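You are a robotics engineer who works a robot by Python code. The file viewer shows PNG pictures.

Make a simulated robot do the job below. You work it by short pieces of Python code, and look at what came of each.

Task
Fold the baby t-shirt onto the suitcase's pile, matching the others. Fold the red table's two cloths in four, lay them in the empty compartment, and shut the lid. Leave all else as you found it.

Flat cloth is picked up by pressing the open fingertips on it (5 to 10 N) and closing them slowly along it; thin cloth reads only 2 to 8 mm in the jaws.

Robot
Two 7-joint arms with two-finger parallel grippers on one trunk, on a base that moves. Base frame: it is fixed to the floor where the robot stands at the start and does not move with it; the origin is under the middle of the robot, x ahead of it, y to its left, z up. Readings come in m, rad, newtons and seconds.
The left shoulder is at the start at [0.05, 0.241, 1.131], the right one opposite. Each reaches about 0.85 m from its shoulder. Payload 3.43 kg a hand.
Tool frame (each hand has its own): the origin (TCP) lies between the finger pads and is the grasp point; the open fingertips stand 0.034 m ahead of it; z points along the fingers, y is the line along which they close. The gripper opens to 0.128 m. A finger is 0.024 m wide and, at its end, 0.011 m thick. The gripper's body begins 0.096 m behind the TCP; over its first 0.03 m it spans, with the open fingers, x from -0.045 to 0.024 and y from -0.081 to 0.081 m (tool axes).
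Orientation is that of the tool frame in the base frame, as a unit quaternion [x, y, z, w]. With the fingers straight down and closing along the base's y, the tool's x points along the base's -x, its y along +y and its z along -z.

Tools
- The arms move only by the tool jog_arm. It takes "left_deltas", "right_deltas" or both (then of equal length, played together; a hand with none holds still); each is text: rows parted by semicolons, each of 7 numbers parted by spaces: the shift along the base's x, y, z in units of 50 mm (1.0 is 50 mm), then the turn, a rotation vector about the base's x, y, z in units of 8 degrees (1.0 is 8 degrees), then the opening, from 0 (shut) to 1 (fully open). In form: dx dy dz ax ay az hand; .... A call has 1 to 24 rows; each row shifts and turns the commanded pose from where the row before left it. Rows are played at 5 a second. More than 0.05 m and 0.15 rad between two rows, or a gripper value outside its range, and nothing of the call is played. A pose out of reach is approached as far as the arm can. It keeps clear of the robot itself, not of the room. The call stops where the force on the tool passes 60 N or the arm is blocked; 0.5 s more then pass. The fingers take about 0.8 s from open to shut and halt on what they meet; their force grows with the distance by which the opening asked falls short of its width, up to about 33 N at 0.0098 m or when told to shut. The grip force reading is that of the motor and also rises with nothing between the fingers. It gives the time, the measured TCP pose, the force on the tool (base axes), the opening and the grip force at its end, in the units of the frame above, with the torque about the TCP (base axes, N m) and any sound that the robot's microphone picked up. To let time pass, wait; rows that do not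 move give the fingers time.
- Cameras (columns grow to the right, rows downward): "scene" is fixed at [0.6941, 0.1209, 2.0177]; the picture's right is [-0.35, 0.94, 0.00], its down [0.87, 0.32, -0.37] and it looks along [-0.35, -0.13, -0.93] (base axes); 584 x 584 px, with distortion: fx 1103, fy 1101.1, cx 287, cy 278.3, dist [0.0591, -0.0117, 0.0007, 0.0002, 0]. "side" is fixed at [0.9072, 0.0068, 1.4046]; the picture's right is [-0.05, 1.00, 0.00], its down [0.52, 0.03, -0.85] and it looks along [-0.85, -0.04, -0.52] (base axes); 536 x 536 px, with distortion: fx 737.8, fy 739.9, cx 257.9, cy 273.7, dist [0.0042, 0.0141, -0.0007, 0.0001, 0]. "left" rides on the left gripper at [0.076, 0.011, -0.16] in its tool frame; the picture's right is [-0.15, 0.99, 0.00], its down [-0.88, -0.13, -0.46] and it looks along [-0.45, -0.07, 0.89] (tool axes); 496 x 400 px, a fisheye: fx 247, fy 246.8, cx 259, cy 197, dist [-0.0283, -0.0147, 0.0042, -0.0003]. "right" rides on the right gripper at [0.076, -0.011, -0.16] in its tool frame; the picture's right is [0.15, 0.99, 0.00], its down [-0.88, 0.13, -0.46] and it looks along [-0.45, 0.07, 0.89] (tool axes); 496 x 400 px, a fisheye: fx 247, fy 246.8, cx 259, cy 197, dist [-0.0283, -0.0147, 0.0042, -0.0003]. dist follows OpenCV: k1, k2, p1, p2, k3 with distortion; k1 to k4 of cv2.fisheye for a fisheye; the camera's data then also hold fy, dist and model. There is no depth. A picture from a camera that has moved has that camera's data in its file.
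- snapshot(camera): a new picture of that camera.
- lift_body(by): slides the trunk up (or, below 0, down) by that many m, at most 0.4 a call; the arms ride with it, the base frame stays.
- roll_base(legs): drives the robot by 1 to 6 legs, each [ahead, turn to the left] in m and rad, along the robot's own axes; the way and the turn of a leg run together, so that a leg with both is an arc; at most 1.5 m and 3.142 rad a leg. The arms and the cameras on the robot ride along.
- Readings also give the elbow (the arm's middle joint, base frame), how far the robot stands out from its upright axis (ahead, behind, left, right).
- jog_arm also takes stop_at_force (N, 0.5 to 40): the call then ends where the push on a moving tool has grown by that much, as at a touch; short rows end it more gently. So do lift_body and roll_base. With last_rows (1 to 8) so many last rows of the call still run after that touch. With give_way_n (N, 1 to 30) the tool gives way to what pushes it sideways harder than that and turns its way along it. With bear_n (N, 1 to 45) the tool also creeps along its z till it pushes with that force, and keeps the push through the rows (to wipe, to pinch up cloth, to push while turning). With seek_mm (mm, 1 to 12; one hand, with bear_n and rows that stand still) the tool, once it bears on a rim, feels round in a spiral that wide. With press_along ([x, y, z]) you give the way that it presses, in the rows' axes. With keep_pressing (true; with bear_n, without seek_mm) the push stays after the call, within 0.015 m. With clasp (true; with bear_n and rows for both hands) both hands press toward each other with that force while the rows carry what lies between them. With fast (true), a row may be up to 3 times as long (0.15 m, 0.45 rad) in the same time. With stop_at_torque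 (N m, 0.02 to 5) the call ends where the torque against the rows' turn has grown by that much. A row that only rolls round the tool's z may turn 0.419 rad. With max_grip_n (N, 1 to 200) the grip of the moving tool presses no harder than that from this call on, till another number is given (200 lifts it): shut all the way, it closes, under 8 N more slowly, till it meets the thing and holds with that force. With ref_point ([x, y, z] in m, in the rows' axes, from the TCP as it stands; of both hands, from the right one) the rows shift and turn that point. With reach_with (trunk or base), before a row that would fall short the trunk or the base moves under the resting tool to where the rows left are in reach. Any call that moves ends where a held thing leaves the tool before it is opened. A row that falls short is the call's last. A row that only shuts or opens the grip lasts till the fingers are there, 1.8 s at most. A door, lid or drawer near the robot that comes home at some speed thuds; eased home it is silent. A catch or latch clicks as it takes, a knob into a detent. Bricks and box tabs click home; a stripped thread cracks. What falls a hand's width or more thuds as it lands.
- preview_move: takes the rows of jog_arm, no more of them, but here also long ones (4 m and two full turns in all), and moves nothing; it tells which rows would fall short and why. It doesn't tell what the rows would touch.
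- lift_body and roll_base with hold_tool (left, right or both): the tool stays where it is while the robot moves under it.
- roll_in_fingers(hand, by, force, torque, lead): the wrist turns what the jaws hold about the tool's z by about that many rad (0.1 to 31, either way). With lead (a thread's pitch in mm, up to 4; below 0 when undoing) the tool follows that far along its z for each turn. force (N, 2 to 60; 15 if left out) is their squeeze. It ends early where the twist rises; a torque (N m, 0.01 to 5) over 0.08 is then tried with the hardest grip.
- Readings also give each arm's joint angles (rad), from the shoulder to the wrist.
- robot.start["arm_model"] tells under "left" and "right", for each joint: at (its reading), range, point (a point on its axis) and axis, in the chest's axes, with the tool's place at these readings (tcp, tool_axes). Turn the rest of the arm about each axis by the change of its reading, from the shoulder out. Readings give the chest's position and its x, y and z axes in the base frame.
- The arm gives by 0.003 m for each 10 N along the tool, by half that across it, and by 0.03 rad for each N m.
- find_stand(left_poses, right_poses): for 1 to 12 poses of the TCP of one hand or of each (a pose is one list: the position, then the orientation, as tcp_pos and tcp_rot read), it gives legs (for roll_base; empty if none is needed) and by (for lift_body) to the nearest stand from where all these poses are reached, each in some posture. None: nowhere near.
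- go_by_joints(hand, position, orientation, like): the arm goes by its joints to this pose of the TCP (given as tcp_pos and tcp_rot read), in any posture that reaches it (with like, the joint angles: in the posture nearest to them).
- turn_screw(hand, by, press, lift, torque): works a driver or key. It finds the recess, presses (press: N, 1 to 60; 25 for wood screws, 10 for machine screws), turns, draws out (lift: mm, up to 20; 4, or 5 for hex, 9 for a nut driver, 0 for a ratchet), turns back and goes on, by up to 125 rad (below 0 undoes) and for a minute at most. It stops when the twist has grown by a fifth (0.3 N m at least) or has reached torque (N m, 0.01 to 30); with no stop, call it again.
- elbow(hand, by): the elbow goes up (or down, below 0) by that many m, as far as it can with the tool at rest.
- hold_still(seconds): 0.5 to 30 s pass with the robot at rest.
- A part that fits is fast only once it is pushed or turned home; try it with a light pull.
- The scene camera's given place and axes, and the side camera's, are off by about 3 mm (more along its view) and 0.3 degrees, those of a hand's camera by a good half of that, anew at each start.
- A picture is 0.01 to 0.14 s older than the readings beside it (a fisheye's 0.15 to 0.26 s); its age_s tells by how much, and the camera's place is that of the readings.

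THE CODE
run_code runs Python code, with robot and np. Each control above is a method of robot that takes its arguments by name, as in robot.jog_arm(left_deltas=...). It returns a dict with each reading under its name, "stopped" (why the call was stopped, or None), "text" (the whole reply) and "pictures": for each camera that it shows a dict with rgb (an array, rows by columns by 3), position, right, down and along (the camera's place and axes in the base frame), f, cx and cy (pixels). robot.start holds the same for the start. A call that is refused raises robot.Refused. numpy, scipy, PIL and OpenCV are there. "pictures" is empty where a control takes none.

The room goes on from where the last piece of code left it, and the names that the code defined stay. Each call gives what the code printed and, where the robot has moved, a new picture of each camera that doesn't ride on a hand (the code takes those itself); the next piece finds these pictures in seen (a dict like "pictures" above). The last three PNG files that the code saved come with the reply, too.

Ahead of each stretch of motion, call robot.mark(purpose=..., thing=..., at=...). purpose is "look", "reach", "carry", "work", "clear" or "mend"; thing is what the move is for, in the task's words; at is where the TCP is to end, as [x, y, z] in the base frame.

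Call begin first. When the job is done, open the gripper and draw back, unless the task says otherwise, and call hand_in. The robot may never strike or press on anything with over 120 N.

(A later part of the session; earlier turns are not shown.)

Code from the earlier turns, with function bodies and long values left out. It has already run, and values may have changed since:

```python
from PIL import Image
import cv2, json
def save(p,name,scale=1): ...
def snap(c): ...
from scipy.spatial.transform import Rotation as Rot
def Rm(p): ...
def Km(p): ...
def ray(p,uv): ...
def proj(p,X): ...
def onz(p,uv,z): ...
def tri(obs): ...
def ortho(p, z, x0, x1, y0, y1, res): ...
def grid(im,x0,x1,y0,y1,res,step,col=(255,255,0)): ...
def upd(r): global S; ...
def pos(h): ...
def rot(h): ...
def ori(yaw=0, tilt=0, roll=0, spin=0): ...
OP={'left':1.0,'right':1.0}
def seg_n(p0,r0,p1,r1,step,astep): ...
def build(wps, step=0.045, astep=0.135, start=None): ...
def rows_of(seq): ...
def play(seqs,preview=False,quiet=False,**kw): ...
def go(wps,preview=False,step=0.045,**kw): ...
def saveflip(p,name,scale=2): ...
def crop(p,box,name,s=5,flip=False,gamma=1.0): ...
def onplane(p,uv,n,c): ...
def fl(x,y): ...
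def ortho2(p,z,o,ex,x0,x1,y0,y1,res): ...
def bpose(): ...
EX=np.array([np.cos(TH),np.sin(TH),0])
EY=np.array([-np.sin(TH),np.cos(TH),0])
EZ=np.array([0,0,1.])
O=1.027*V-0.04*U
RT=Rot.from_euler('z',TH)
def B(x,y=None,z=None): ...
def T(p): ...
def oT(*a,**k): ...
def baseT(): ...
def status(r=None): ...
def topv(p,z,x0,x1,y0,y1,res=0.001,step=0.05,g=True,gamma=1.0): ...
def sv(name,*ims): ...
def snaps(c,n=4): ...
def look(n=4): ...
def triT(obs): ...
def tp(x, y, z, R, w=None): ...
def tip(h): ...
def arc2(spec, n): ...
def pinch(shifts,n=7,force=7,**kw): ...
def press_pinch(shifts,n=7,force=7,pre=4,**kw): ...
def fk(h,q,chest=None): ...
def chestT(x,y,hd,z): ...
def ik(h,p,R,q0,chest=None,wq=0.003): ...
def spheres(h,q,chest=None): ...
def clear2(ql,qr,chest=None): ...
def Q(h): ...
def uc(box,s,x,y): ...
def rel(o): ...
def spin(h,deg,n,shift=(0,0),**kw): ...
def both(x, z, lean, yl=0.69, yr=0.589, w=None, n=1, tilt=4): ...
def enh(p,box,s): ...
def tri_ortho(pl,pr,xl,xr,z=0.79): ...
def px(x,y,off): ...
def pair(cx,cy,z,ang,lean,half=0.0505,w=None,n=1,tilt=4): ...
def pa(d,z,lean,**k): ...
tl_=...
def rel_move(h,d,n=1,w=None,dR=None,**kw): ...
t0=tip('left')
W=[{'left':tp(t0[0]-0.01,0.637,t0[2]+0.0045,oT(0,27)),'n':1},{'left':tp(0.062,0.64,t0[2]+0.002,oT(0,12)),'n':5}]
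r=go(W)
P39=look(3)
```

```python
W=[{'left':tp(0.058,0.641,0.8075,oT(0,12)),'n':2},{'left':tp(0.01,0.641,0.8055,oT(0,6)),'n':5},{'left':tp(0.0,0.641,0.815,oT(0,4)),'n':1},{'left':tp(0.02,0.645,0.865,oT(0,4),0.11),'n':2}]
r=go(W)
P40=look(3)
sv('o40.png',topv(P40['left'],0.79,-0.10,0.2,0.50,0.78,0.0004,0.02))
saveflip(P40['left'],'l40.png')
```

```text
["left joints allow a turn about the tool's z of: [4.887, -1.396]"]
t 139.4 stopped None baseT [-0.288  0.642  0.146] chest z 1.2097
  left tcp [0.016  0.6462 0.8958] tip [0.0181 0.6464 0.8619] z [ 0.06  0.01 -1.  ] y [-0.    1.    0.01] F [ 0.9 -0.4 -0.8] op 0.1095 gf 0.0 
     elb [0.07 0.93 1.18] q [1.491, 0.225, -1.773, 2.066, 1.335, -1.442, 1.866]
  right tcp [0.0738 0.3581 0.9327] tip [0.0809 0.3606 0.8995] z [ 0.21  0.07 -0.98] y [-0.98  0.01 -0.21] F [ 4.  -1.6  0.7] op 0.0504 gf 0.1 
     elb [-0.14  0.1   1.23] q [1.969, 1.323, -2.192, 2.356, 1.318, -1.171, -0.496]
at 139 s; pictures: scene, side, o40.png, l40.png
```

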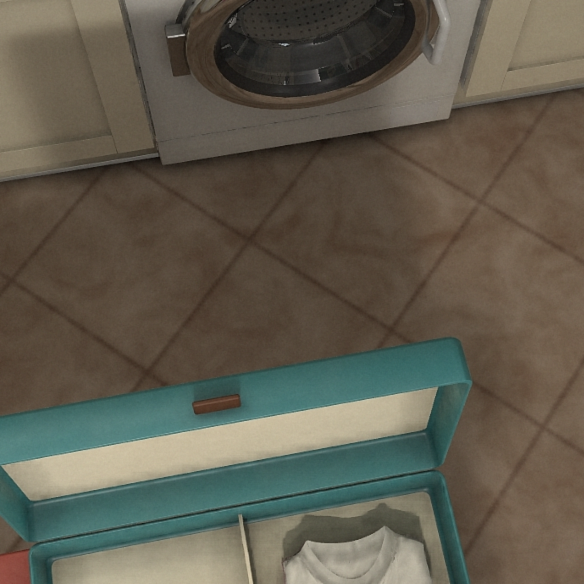

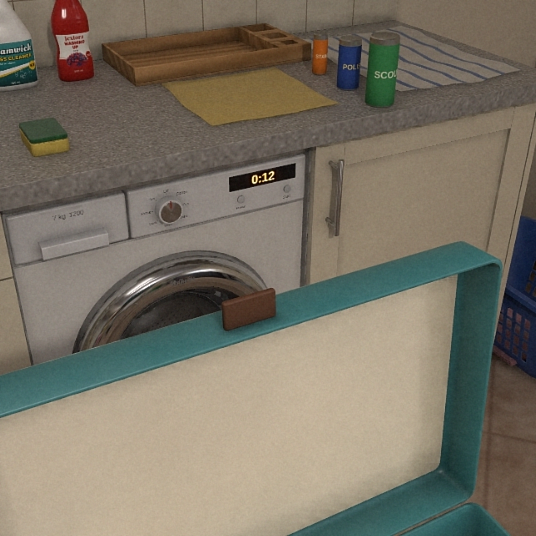

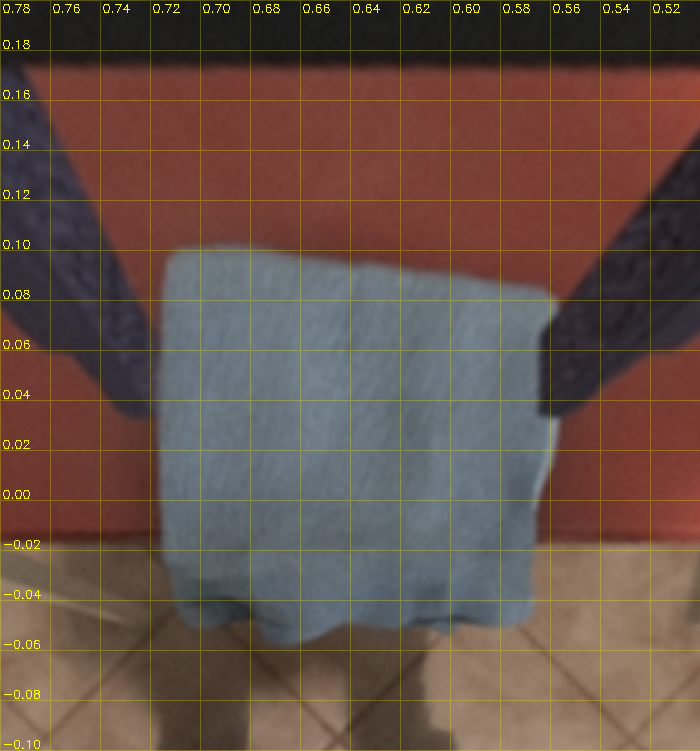

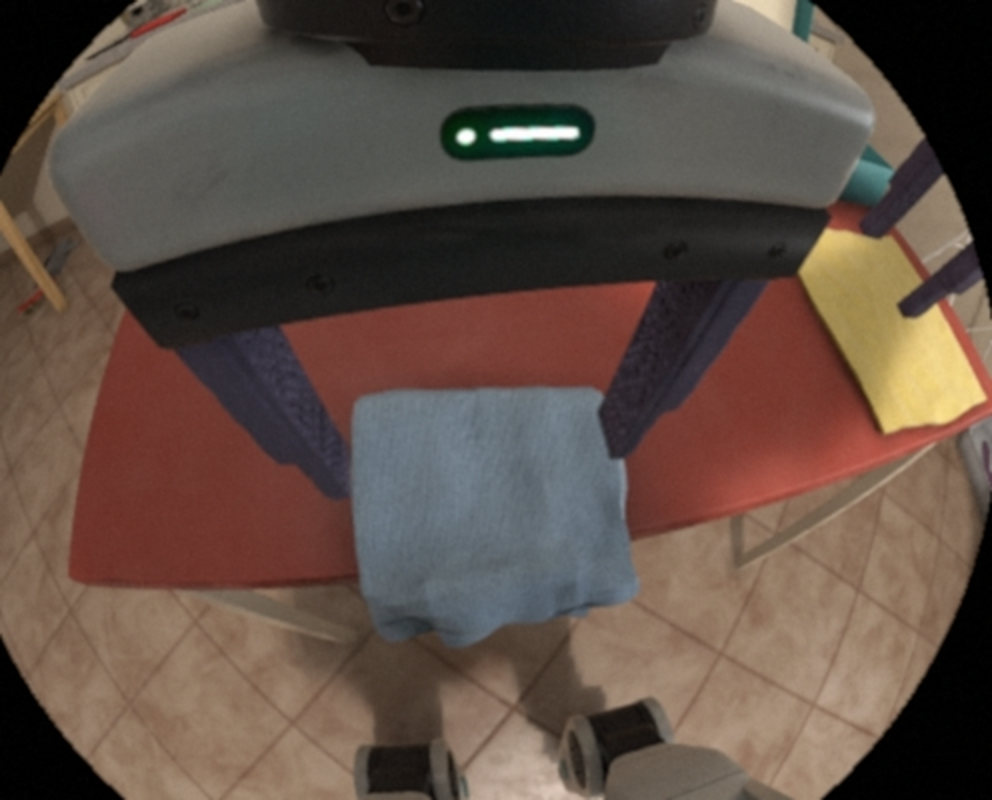

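```python
W=[{'left':tp(0.04,0.641,0.82,oT(-4),0.095)},{'left':tp(0.04,0.641,0.7965,oT(-4),0.095),'n':2},{'left':tp(0.064,0.641,0.7965,oT(0),0.095),'n':4},
   {'left':tp(0.064,0.641,0.825,oT(0),0.095),'n':2},{'left':tp(0.035,0.67,0.885,oT(-20,3),0.095)}]
r=go(W)
P41=look(3)
sv('o41.png',topv(P41['left'],0.79,-0.10,0.2,0.50,0.78,0.0004,0.02))
saveflip(P41['left'],'l41.png')
# clamp posture study
def clampR(h,phi=12,pitch=0):
    s=1 if h=='left' else -1
    return oT(-90*s,phi,0) if False else RT*Rot.from_euler('y',-(90-pitch),degrees=True)*ori(-90*s,phi,0)
for h in('left','right'): print(h,(RT.inv()*clampR(h)).as_matrix().round(2))
for bx_ in(-0.45,-0.52,-0.58,-0.64):
  for zc in (1.21,1.13):
    ch=chestT(bx_,0.642,0,zc); out=[]
    for h,y in(('left',0.693),('right',0.59)):
        q=Q(h); worst=0
        for s in np.linspace(0.1,1,8):
            R=RT*Rot.from_euler('y',-90*s,degrees=True)*ori(-90 if h=='left' else 90,12,0)
            t=tp(-0.06+0.045*s,y,0.88-0.1*s,R)
            q,e1,e2=ik(h,t[0],t[1],q,ch); worst=max(worst,e1)
        out.append((q.round(2),round(worst,4),T(fk(h,q,ch)[2][3]).round(2)))
    print(bx_,zc,out,clear2(out[0][0],out[1][0],ch))
```

```text
["left joints allow a turn about the tool's z of: [4.363, -1.571]"]
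t 143.6 stopped None baseT [-0.288  0.642  0.146] chest z 1.2105
  left tcp [0.0333 0.6711 0.9184] tip [0.0351 0.6703 0.8845] z [ 0.05 -0.02 -1.  ] y [ 0.35  0.94 -0.  ] F [-0.5  1.3  0.3] op 0.0945 gf 0.0 
     elb [0.06 0.97 1.2 ] q [1.559, 0.347, -1.758, 2.108, 1.407, -1.401, 1.419]
  right tcp [0.0738 0.3581 0.9325] tip [0.0809 0.3605 0.8993] z [ 0.21  0.07 -0.98] y [-0.98  0.01 -0.21] F [ 3.1 -1.8  0.7] op 0.0504 gf 0.0 
     elb [-0.14  0.1   1.24] q [1.965, 1.323, -2.194, 2.354, 1.314, -1.169, -0.494]
left [[ 0.21  0.    0.98]
 [ 0.98 -0.   -0.21]
 [-0.    1.   -0.  ]]
right [[ 0.21 -0.    0.98]
 [-0.98  0.    0.21]
 [-0.   -1.   -0.  ]]
-0.45 1.21 [(array([ 0.86,  0.19, -2.46,  1.54, -0.77, -1.83,  0.79]), np.float64(0.0001), array([-0.18,  0.93,  1.  ])), (array([ 0.88,  0.17, -2.49,  1.54, -0.73, -1.85,  0.81]), np.float64(0.0), array([-0.17,  0.36,  1.  ]))] (0.07, (17, 17))
-0.45 1.13 [(array([ 1.05,  0.24, -2.47,  1.87, -0.72, -1.93,  0.66]), np.float64(0.0001), array([-0.14,  0.94,  0.97])), (array([ 1.12,  0.15, -2.57,  1.87, -0.6 , -2.  ,  0.76]), np.float64(0.0), array([-0.13,  0.37,  0.98]))] (0.074, (17, 17))
-0.52 1.21 [(array([ 0.84,  0.28, -2.23,  1.42, -0.87, -1.56,  0.77]), np.float64(0.0001), array([-0.25,  0.95,  1.  ])), (array([ 0.89,  0.24, -2.32,  1.42, -0.79, -1.61,  0.81]), np.float64(0.0), array([-0.24,  0.34,  1.01]))] (0.069, (17, 17))
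-0.52 1.13 [(array([ 1.01,  0.38, -2.22,  1.76, -0.8 , -1.62,  0.6 ]), np.float64(0.0001), array([-0.23,  0.98,  0.96])), (array([ 1.12,  0.28, -2.39,  1.76, -0.67, -1.73,  0.72]), np.float64(0.0), array([-0.2 ,  0.33,  0.99]))] (0.07, (17, 17))
-0.58 1.21 [(array([ 0.81,  0.29, -2.06,  1.27, -0.93, -1.34,  0.78]), np.float64(0.0001), array([-0.32,  0.96,  1.  ])), (array([ 0.88,  0.25, -2.19,  1.27, -0.84, -1.4 ,  0.84]), np.float64(0.0001), array([-0.3 ,  0.34,  1.01]))] (0.067, (17, 17))
-0.58 1.13 [(array([ 0.97,  0.41, -2.04,  1.61, -0.83, -1.39,  0.6 ]), np.float64(0.0001), array([-0.3 ,  0.99,  0.96])), (array([ 1.1 ,  0.34, -2.23,  1.61, -0.71, -1.49,  0.7 ]), np.float64(0.0001), array([-0.27,  0.31,  0.98]))] (0.069, (17, 17))
-0.64 1.21 [(array([ 0.79,  0.24, -1.9 ,  1.06, -1.01, -1.14,  0.84]), np.float64(0.0001), array([-0.38,  0.94,  0.99])), (array([ 0.86,  0.22, -2.05,  1.06, -0.9 , -1.2 ,  0.89]), np.float64(0.0001), array([-0.36,  0.35,  1.  ]))] (0.068, (17, 17))
-0.64 1.13 [(array([ 0.93,  0.39, -1.88,  1.43, -0.87, -1.18,  0.62]), np.float64(0.0001), array([-0.36,  0.98,  0.95])), (array([ 1.06,  0.34, -2.08,  1.43, -0.75, -1.28,  0.71]), np.float64(0.0001), array([-0.34,  0.31,  0.98]))] (0.067, (17, 17))
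at 144 s; pictures: scene, side, o41.png, l41.png
```

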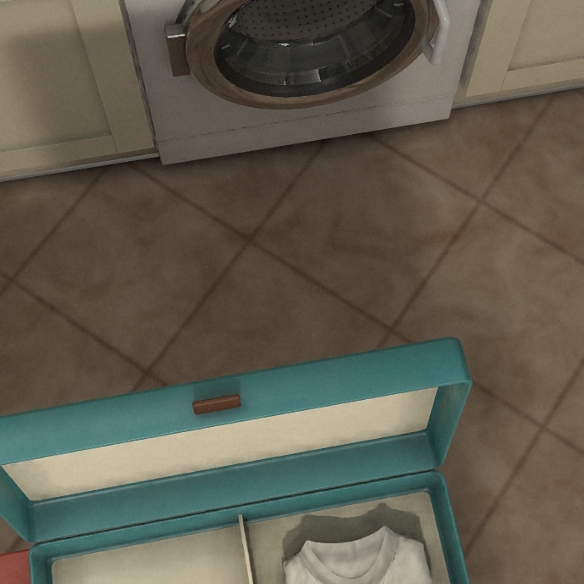

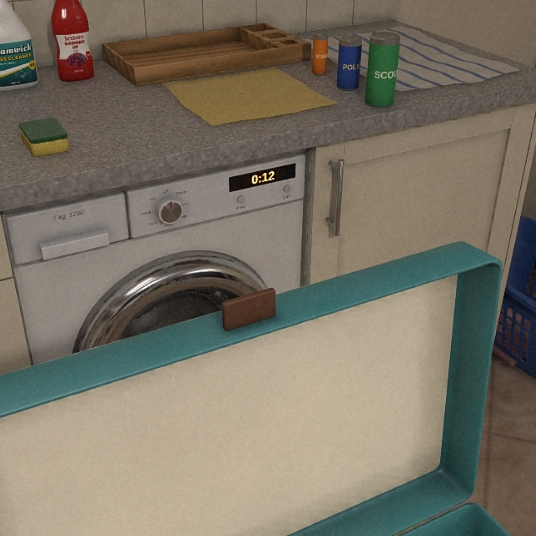

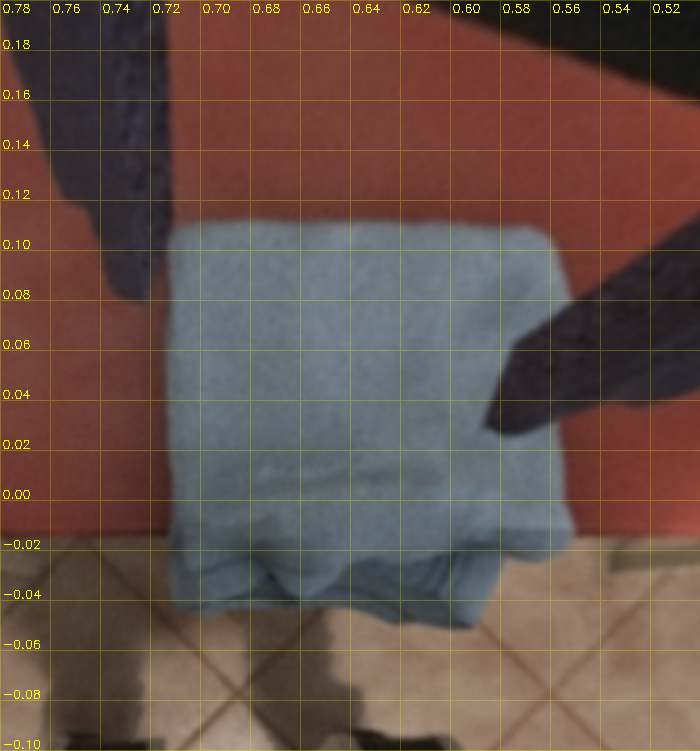

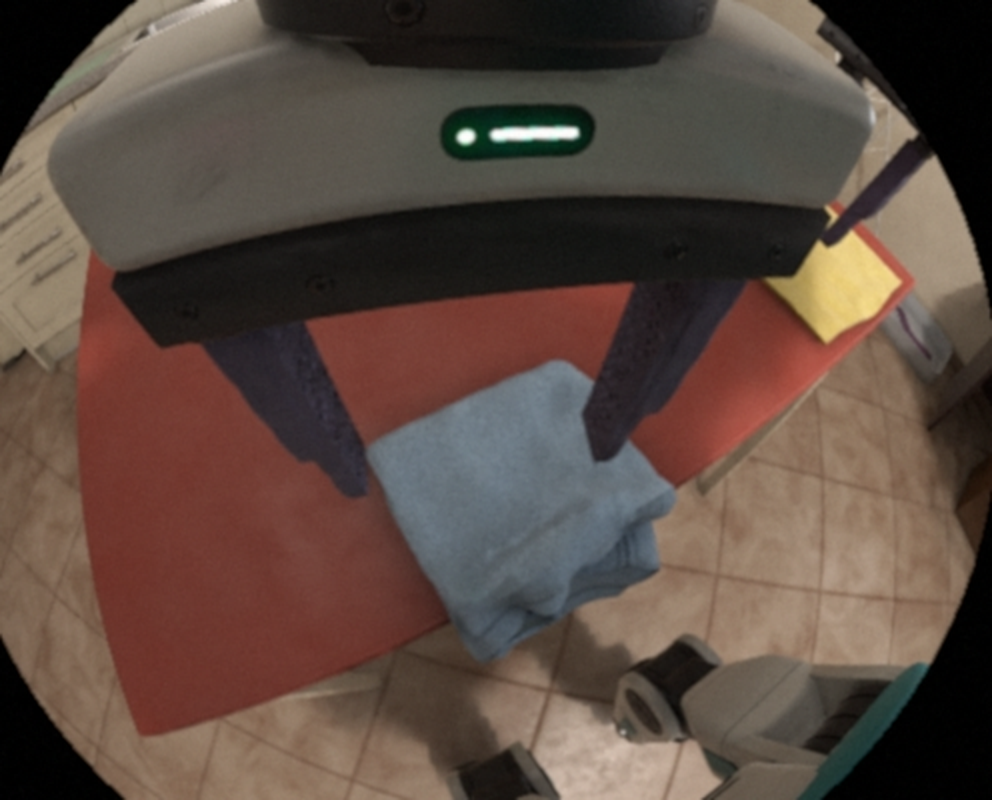

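```python
robot.mark(purpose='reach',thing='baby t-shirt',at=B(-0.04,0.69,0.79).tolist())
r=upd(robot.roll_base(legs=[[-0.27,0]])); status()
def clampR(h,phi=10,pitch=0):
    s=1 if h=='left' else -1
    return RT*Rot.from_euler('y',-(90-pitch),degrees=True)*ori(-90*s,phi,0)
def cl(x,z,pitch=0,w=None,yl=0.692,yr=0.589,n=1,phi=10,zr=None,xr=None):
    return {'left':tp(x,yl,z,clampR('left',phi,pitch),w),'right':tp(x if xr is None else xr,yr,z if zr is None else zr,clampR('right',phi,pitch),w),'n':n}
W=[cl(-0.17,0.84,52,0.10,yl=0.73,yr=0.50),cl(-0.10,0.765,0,0.10,yl=0.70,yr=0.58)]
r=go(W,preview=True)
if 'every row' in r['text']:
    r=go(W)
    P42=look(4)
    def rotimg(p,h,s=2,box=(0,0,496,400),g=0.7): 
        im=crop(p,box,None,s,flip=True,gamma=g); return np.array(im.rotate(-90 if h=='left' else 90,expand=True))
    sv('c42.png',rotimg(P42['left'],'left'),rotimg(P42['right'],'right'))
```

```text
t 145.9 stopped None baseT [-0.566  0.64   0.375] chest z 1.2106
  left tcp [-0.2418  0.6688  0.9185] tip [-0.2401  0.6681  0.8846] z [ 0.05 -0.02 -1.  ] y [ 0.35  0.94 -0.  ] F [ 0.3  0.5 -0.1] op 0.0945 gf 0.0 
     elb [-0.22  0.97  1.2 ] q [1.559, 0.346, -1.758, 2.107, 1.407, -1.403, 1.421]
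  right tcp [-0.2017  0.3561  0.9328] tip [-0.1946  0.3585  0.8996] z [ 0.21  0.07 -0.98] y [-0.98  0.01 -0.21] F [ 3.2  1.2 -1.6] op 0.0504 gf 0.0 
     elb [-0.42  0.1   1.24] q [1.965, 1.323, -2.194, 2.356, 1.314, -1.169, -0.494]
18 rows: every row is in reach
["left joints allow a turn about the tool's z of: [3.84, -2.443]", "right joints allow a turn about the tool's z of: [2.443, -3.84]"]
t 150.0 stopped None baseT [-0.566  0.64   0.375] chest z 1.2105
  left tcp [-0.1344  0.7043  0.7651] tip [-0.1009  0.6986  0.7652] z [ 0.99 -0.17  0.  ] y [-0. -0.  1.] F [1.3 1.6 1.3] op 0.1005 gf 0.0 
     elb [-0.32  0.95  0.98] q [0.735, 0.279, -2.224, 1.417, -0.925, -1.646, 0.737]
  right tcp [-0.1336  0.5745  0.7651] tip [-0.1001  0.5804  0.7651] z [0.98 0.17 0.  ] y [ 0.  0. -1.] F [ 4.6 -0.8  1.4] op 0.1004 gf 0.0 
     elb [-0.33  0.32  0.97] q [0.688, 0.314, -2.143, 1.422, -0.983, -1.609, 0.705]
at 150 s; pictures: scene, side, c42.png
```

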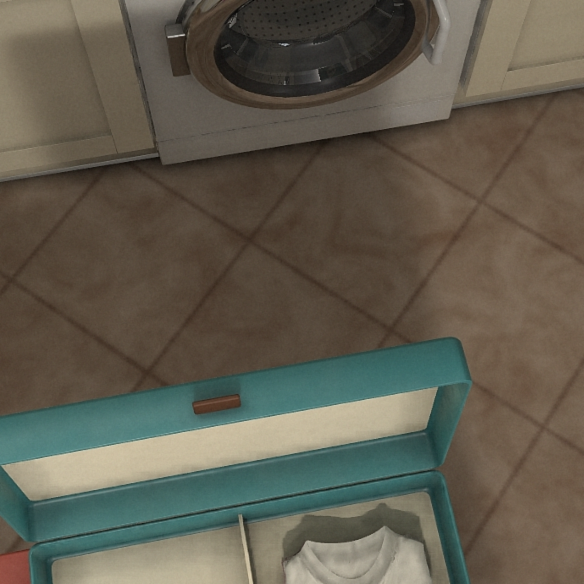

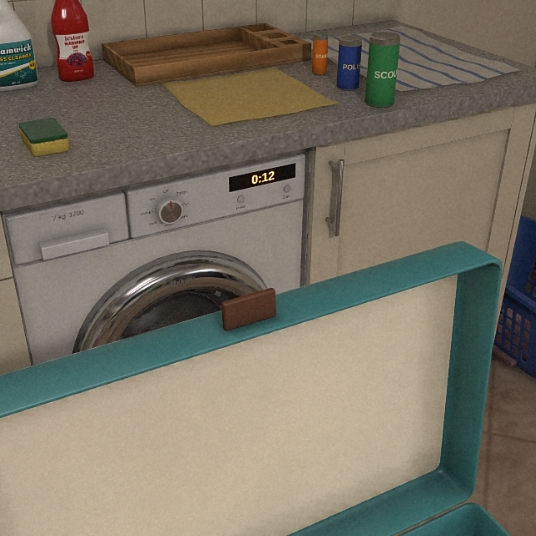

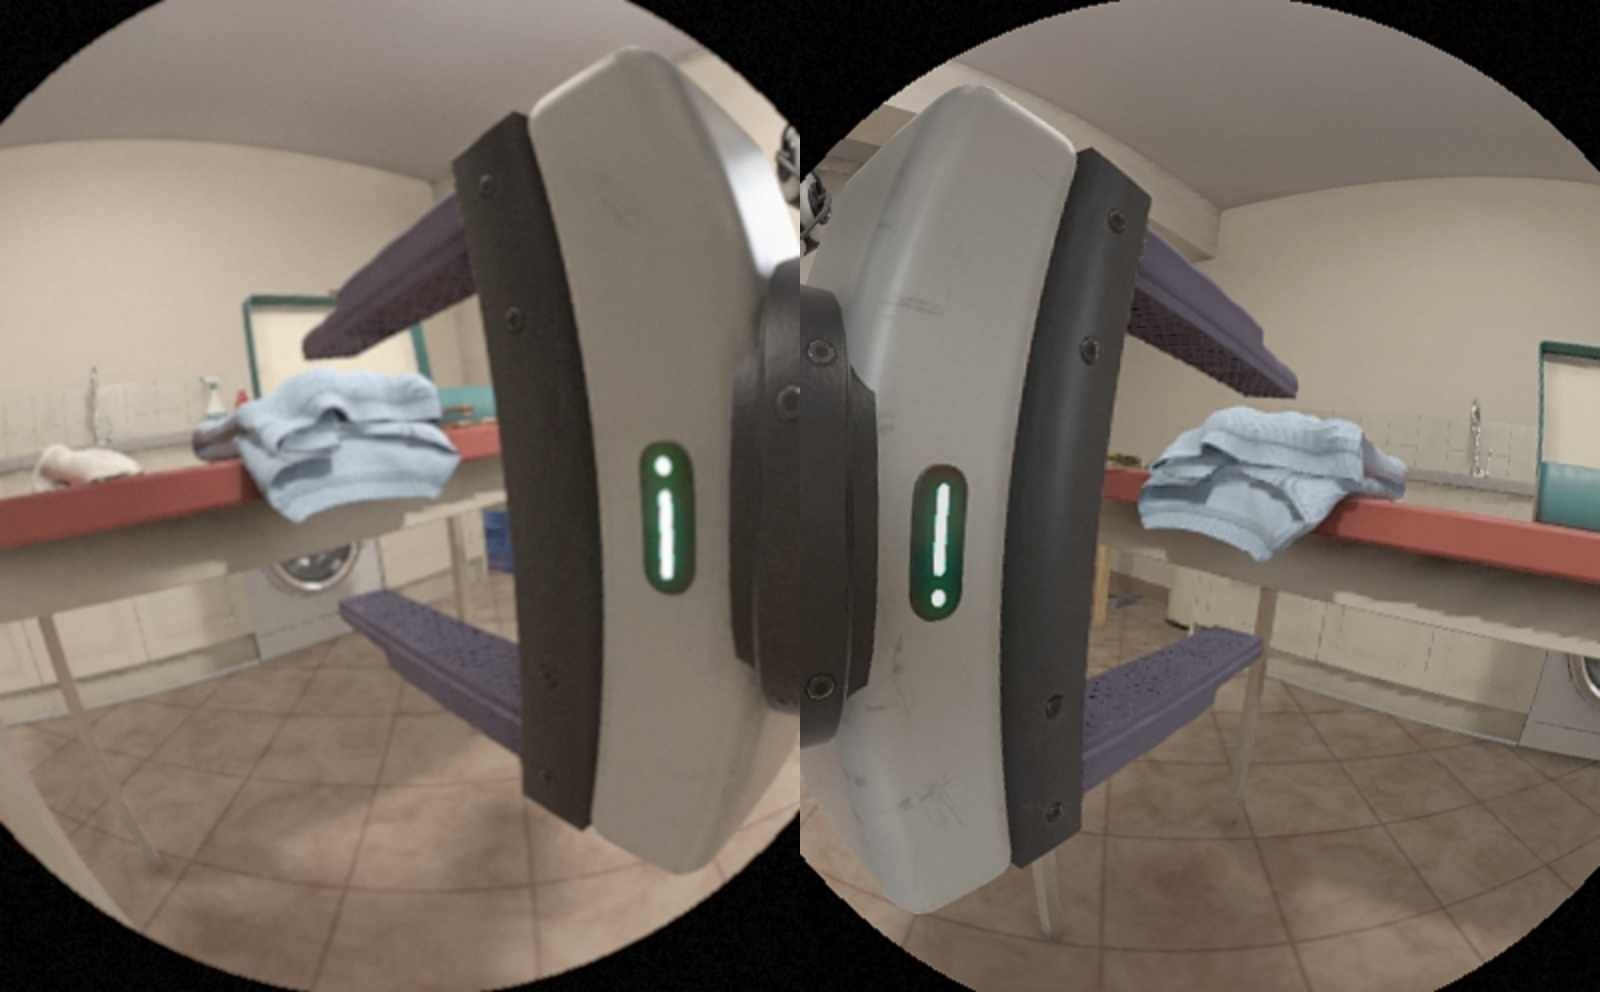

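```python
def frontv(p,X,y0,y1,z0,z1,res,step=0.02,gamma=0.9):
    zs=np.arange(z1,z0,-res); ys=np.arange(y1,y0,-res)
    Z,Y=np.meshgrid(zs,ys,indexing='ij')
    Pw=O+X*EX+Y.reshape(-1,1)*EY+Z.reshape(-1,1)*EZ
    uv=proj(p,Pw).astype(np.float32)
    im=cv2.remap(np.asarray(p['rgb']),uv[:,0].reshape(Z.shape),uv[:,1].reshape(Z.shape),cv2.INTER_CUBIC)
    im=(255*(im/255.)**gamma).astype(np.uint8)
    return grid(im,z0,z1,y0,y1,res,step)
fa=(-0.03,0.52,0.78,0.71,0.85,0.00025)
Image.fromarray(np.vstack([frontv(P42['left'],*fa),frontv(P42['right'],*fa)])).save('f42.png')
```

```text
at 150 s; pictures: f42.png
```

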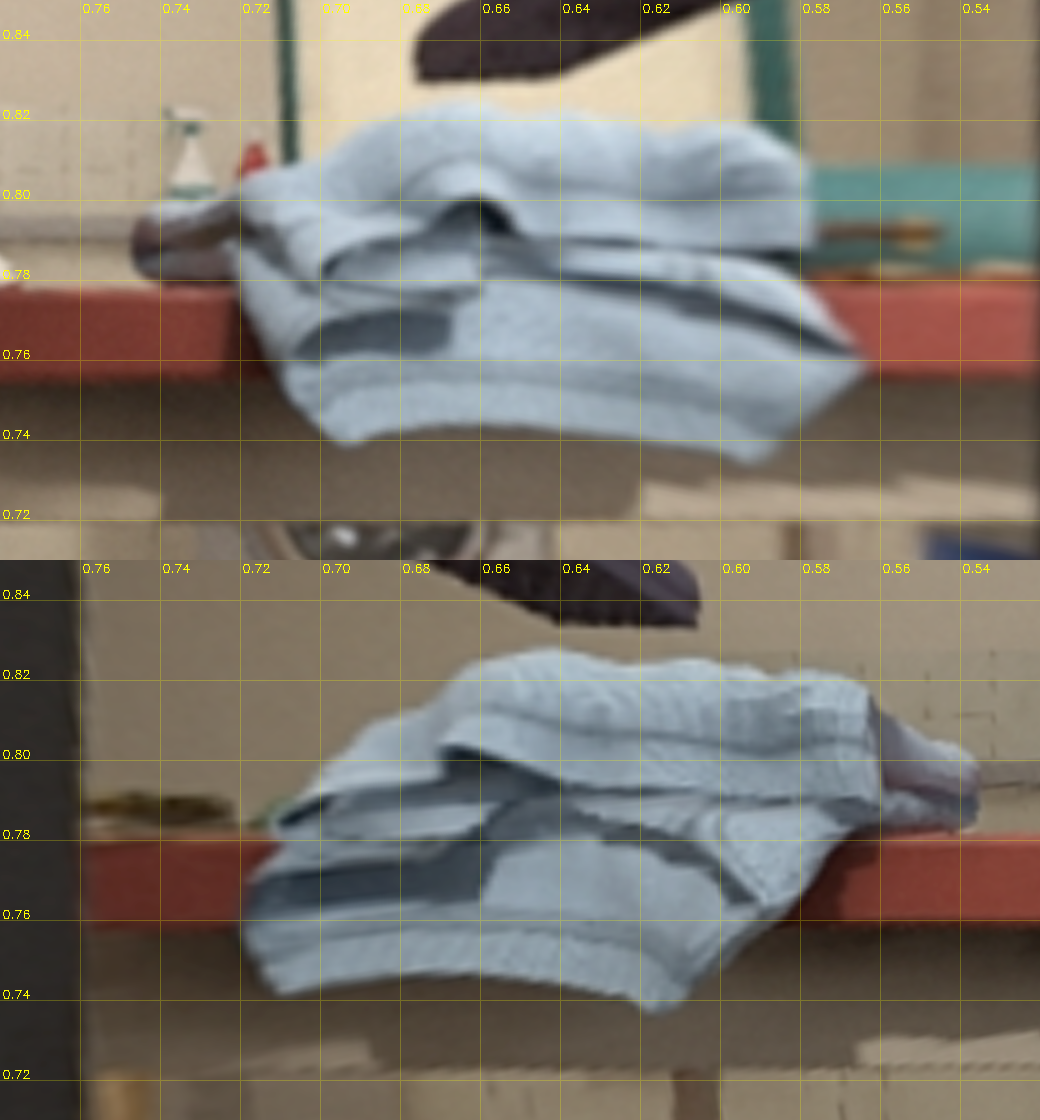

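```python
YL,YR=0.691,0.597
def c2(x,w,z=0.787,n=1): return cl(x,z,0,w,YL,YR,n)
W=[c2(-0.07,0.122,0.786,n=2),c2(-0.018,0.122,0.786,n=3),c2(-0.017,0.10),c2(-0.017,0.085),c2(-0.019,0.07),c2(-0.025,0.056),c2(-0.031,0.043),c2(-0.033,0.034),c2(-0.031,0.034)]
r=go(W,preview=True)
if 'every row' in r['text']:
    r=go(W)
    P43=look(4)
    fa=(-0.035,0.52,0.78,0.72,0.86,0.00025)
    Image.fromarray(np.vstack([frontv(P43['left'],*fa),frontv(P43['right'],*fa)])).save('f43.png')
```

```text
12 rows: every row is in reach
["left joints allow a turn about the tool's z of: [3.84, -2.443]", "right joints allow a turn about the tool's z of: [2.443, -3.84]"]
t 153.7 stopped None baseT [-0.566  0.64   0.375] chest z 1.2102
  left tcp [-0.0629  0.6972  0.7867] tip [-0.0295  0.6912  0.7866] z [ 0.98 -0.18 -0.  ] y [ 0. -0.  1.] F [2.1 1.  0.8] op 0.0344 gf 0.1 
     elb [-0.3   0.96  1.  ] q [0.813, 0.3, -2.1, 1.377, -0.899, -1.454, 0.723]
  right tcp [-0.0647  0.5908  0.7873] tip [-0.0313  0.5966  0.7873] z [ 0.99  0.17 -0.  ] y [-0.  0. -1.] F [ 1.7 -2.   0.1] op 0.0342 gf 0.1 
     elb [-0.3   0.33  0.99] q [0.792, 0.283, -2.077, 1.368, -0.897, -1.47, 0.702]
at 154 s; pictures: scene, side, f43.png
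```

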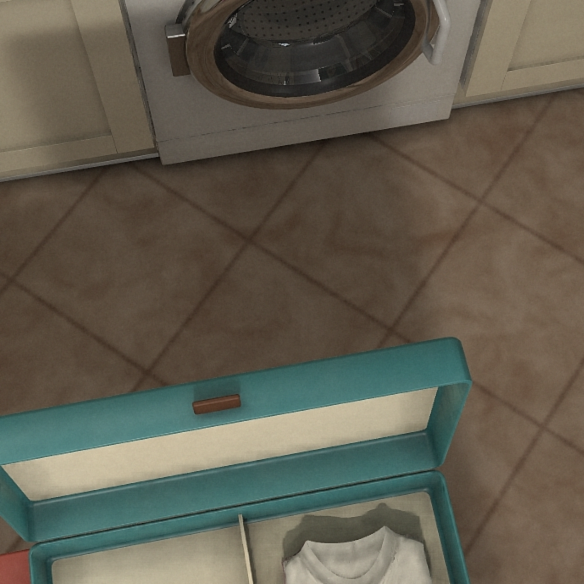

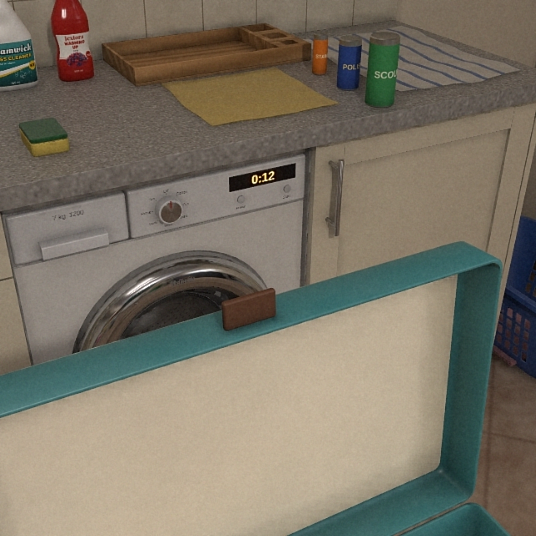

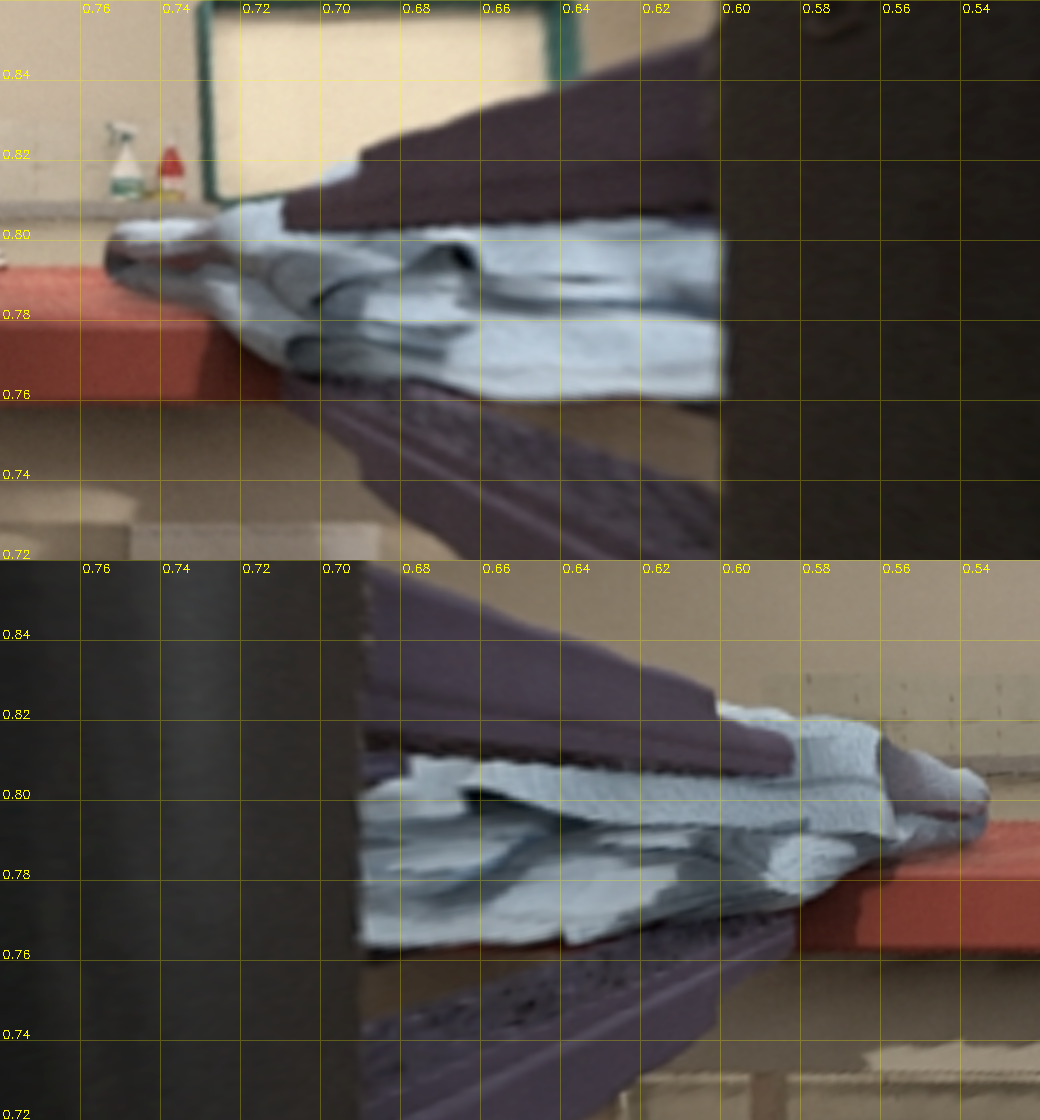

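```python
status()
W=[c2(-0.030,0.018,0.788),c2(-0.030,0.0,0.789),c2(-0.030,0.0,0.789,n=2),c2(-0.063,0.0,0.789,n=4)]
r=go(W)
P44=look(3)
fa=(-0.065,0.52,0.78,0.72,0.86,0.00025)
Image.fromarray(np.vstack([frontv(P44['left'],*fa),frontv(P44['right'],*fa)])).save('f44.png')
```

```text
t 153.7 stopped None baseT [-0.566  0.64   0.375] chest z 1.2102
  left tcp [-0.0629  0.6972  0.7867] tip [-0.0295  0.6912  0.7866] z [ 0.98 -0.18 -0.  ] y [ 0. -0.  1.] F [2.1 1.  0.8] op 0.0344 gf 0.1 
     elb [-0.3   0.96  1.  ] q [0.813, 0.3, -2.1, 1.377, -0.899, -1.454, 0.723]
  right tcp [-0.0647  0.5908  0.7873] tip [-0.0313  0.5966  0.7873] z [ 0.99  0.17 -0.  ] y [-0.  0. -1.] F [ 1.7 -2.   0.1] op 0.0342 gf 0.1 
     elb [-0.3   0.33  0.99] q [0.792, 0.283, -2.077, 1.368, -0.897, -1.47, 0.702]
["left joints allow a turn about the tool's z of: [3.84, -2.443]", "right joints allow a turn about the tool's z of: [2.443, -3.84]"]
t 155.8 stopped None baseT [-0.566  0.64   0.375] chest z 1.2102
  left tcp [-0.096   0.6967  0.7894] tip [-0.0625  0.691   0.7893] z [ 0.99 -0.17 -0.  ] y [ 0. -0.  1.] F [1.  0.2 1.3] op 0.0059 gf 33.1 
     elb [-0.31  0.96  0.99] q [0.773, 0.321, -2.103, 1.463, -0.929, -1.531, 0.668]
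  right tcp [-0.0961  0.5909  0.7888] tip [-0.0626  0.5968  0.7888] z [0.99 0.17 0.  ] y [ 0.  0. -1.] F [ 4.5 -2.6 -2.2] op 0.0036 gf 33.3 
     elb [-0.31  0.32  0.98] q [0.756, 0.304, -2.086, 1.445, -0.932, -1.536, 0.656]
at 156 s; pictures: scene, side, f44.png
```

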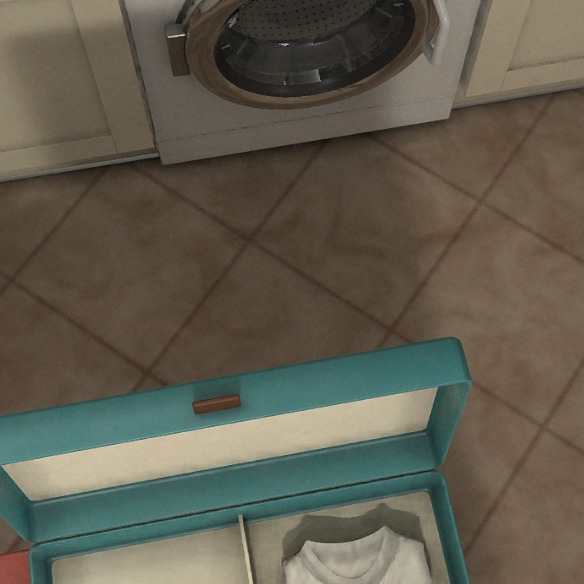

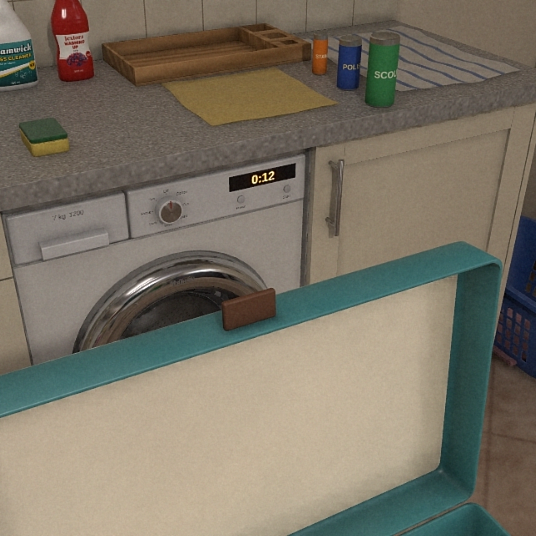

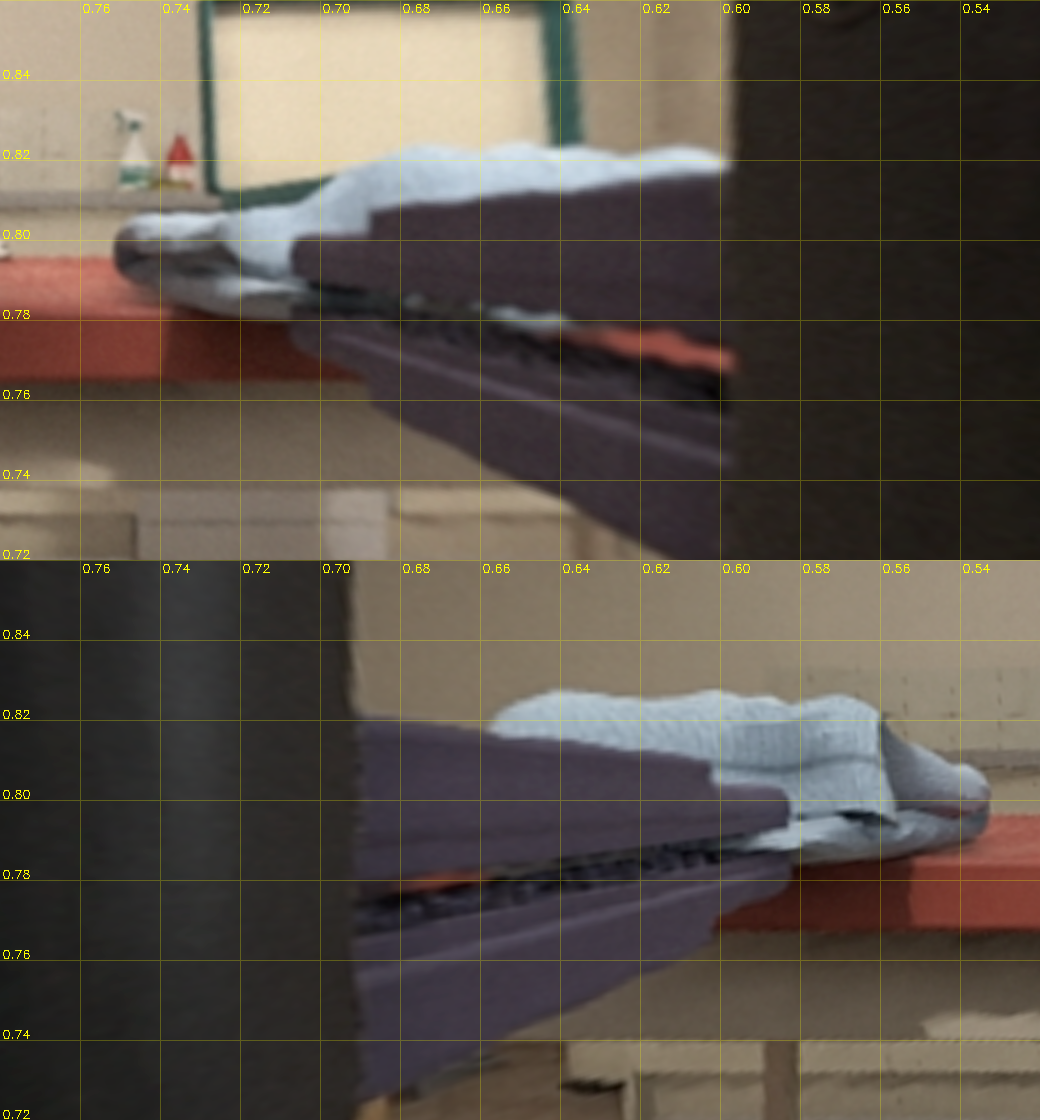

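```python
def c1(h,x,y,z,w,n=1): return {h:tp(x,y,z,clampR(h,10,0),w),'n':n}
W=[c1('right',-0.064,0.596,0.792,0.04),c1('right',-0.063,0.592,0.798,0.072,2),c1('right',-0.018,0.589,0.798,0.072,4)]
r=go(W,quiet=True)
P45=look(2)
W=[c1('right',-0.018,0.589,0.791,0.058),c1('right',-0.019,0.589,0.787,0.046),c1('right',-0.021,0.589,0.786,0.034),c1('right',-0.023,0.589,0.787,0.022),c1('right',-0.024,0.589,0.789,0.01),c1('right',-0.024,0.589,0.79,0.0),c1('right',-0.024,0.589,0.79,0.0,2)]
r=go(W)
P46=look(3)
fa=(-0.04,0.52,0.70,0.74,0.86,0.00025)
fb=(-0.04,0.60,0.78,0.74,0.86,0.00025)
Image.fromarray(np.vstack([np.hstack([frontv(p['left'],*fb),frontv(p['right'],*fa)]) for p in(P45,P46)])).save('f46.png')
```

```text
["right joints allow a turn about the tool's z of: [2.443, -3.84]"]
["right joints allow a turn about the tool's z of: [2.443, -3.84]"]
t 159.9 stopped None baseT [-0.566  0.64   0.375] chest z 1.2106
  left tcp [-0.0964  0.697   0.7894] tip [-0.0629  0.6913  0.7892] z [ 0.99 -0.17 -0.01] y [ 0.01 -0.    1.  ] F [ 1.  -0.3  1.3] op 0.0059 gf 33.4 
     elb [-0.31  0.96  0.99] q [0.771, 0.321, -2.103, 1.461, -0.93, -1.531, 0.67]
  right tcp [-0.0582  0.5833  0.7902] tip [-0.0247  0.5892  0.7902] z [0.98 0.17 0.  ] y [ 0.  0. -1.] F [ 4.3 -0.7  1.3] op 0.0092 gf 29.1 
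     elb [-0.3   0.32  0.99] q [0.798, 0.309, -2.061, 1.377, -0.909, -1.447, 0.705]
at 160 s; pictures: scene, side, f46.png
```

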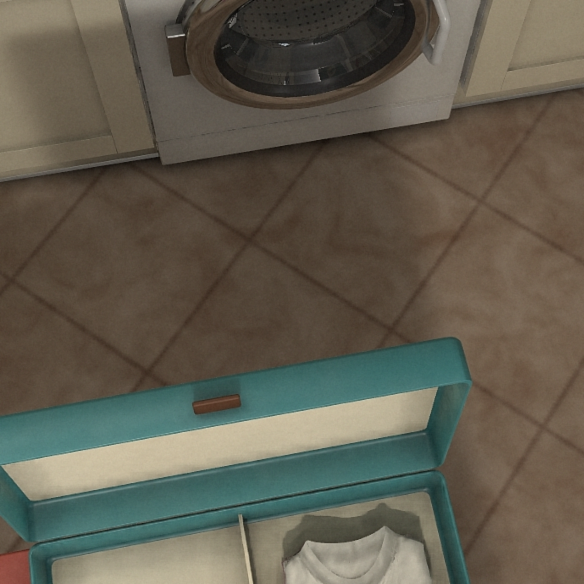

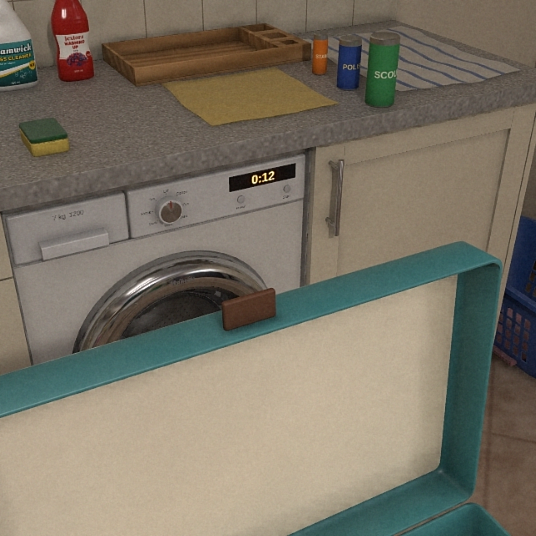

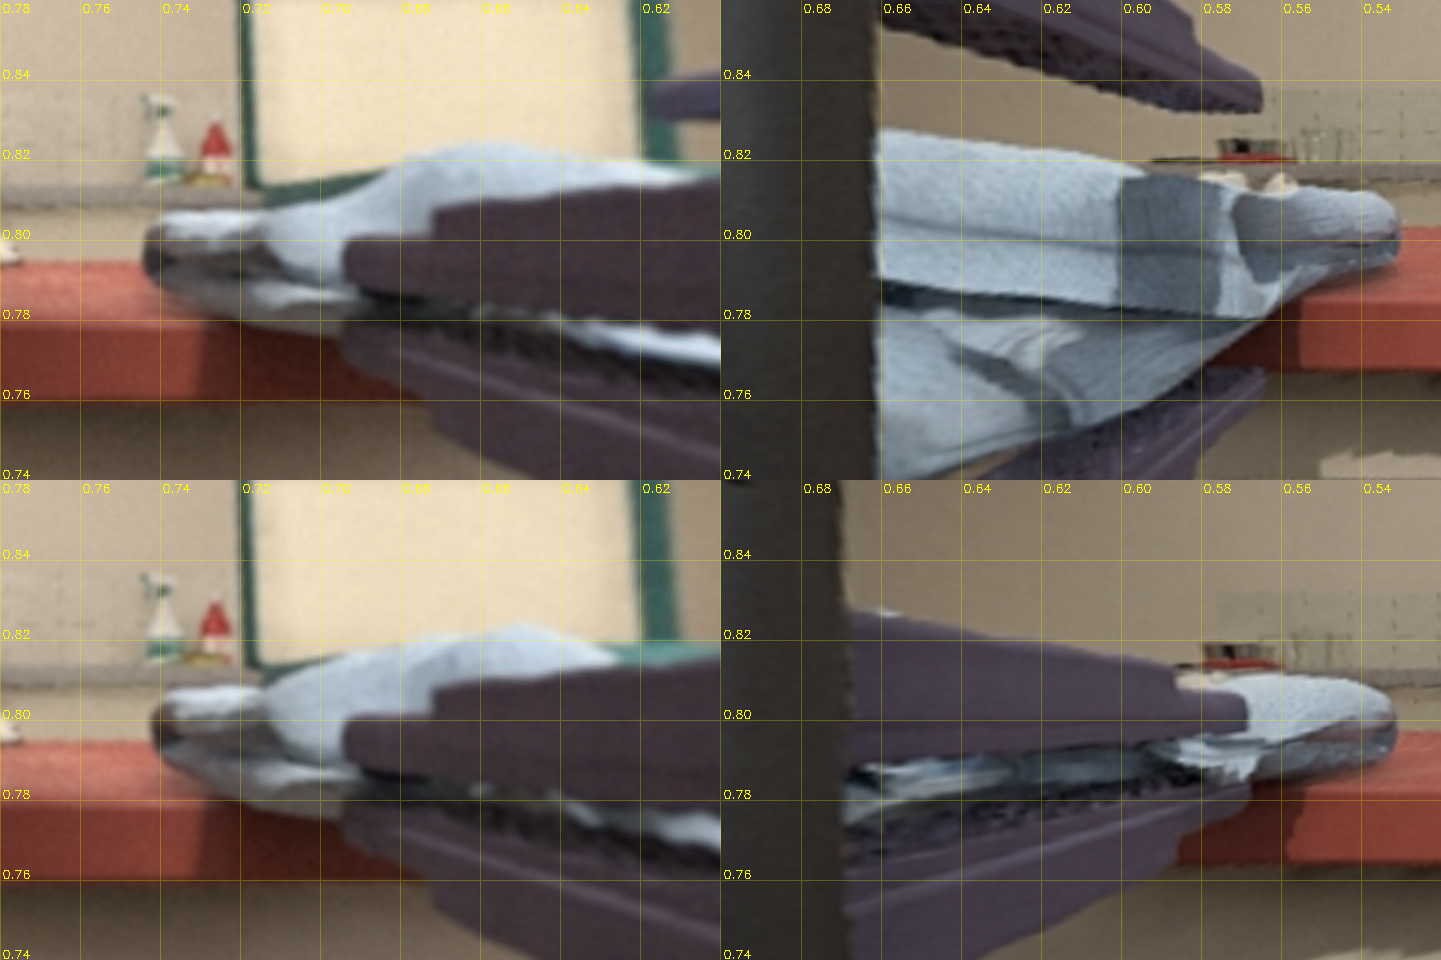

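```python
W=[c1('left',-0.064,0.692,0.791,0.036),c1('left',-0.063,0.693,0.795,0.06,2),c1('left',-0.019,0.693,0.795,0.06,4),
   c1('left',-0.019,0.693,0.789,0.046),c1('left',-0.021,0.693,0.787,0.034),c1('left',-0.023,0.693,0.787,0.022),c1('left',-0.024,0.693,0.789,0.01),c1('left',-0.024,0.693,0.79,0.0),c1('left',-0.024,0.693,0.79,0.0,2)]
r=go(W)
P47=look(3)
sv('f47.png',frontv(P47['left'],*fb),frontv(P47['right'],*fa))
```

```text
["left joints allow a turn about the tool's z of: [4.014, -2.443]"]
t 162.8 stopped None baseT [-0.566  0.64   0.375] chest z 1.2105
  left tcp [-0.0573  0.6989  0.7892] tip [-0.0238  0.6929  0.7894] z [ 0.98 -0.18  0.01] y [-0.01  0.    1.  ] F [1.2 0.3 0.4] op 0.0081 gf 16.7 
     elb [-0.3   0.96  1.  ] q [0.81, 0.302, -2.082, 1.365, -0.911, -1.442, 0.728]
  right tcp [-0.0582  0.5833  0.7902] tip [-0.0247  0.5892  0.7902] z [0.98 0.17 0.  ] y [ 0.  0. -1.] F [ 4.1 -0.6  1.3] op 0.0092 gf 30.1 
     elb [-0.3   0.32  0.99] q [0.798, 0.309, -2.061, 1.379, -0.909, -1.447, 0.705]
at 163 s; pictures: scene, side, f47.png
```

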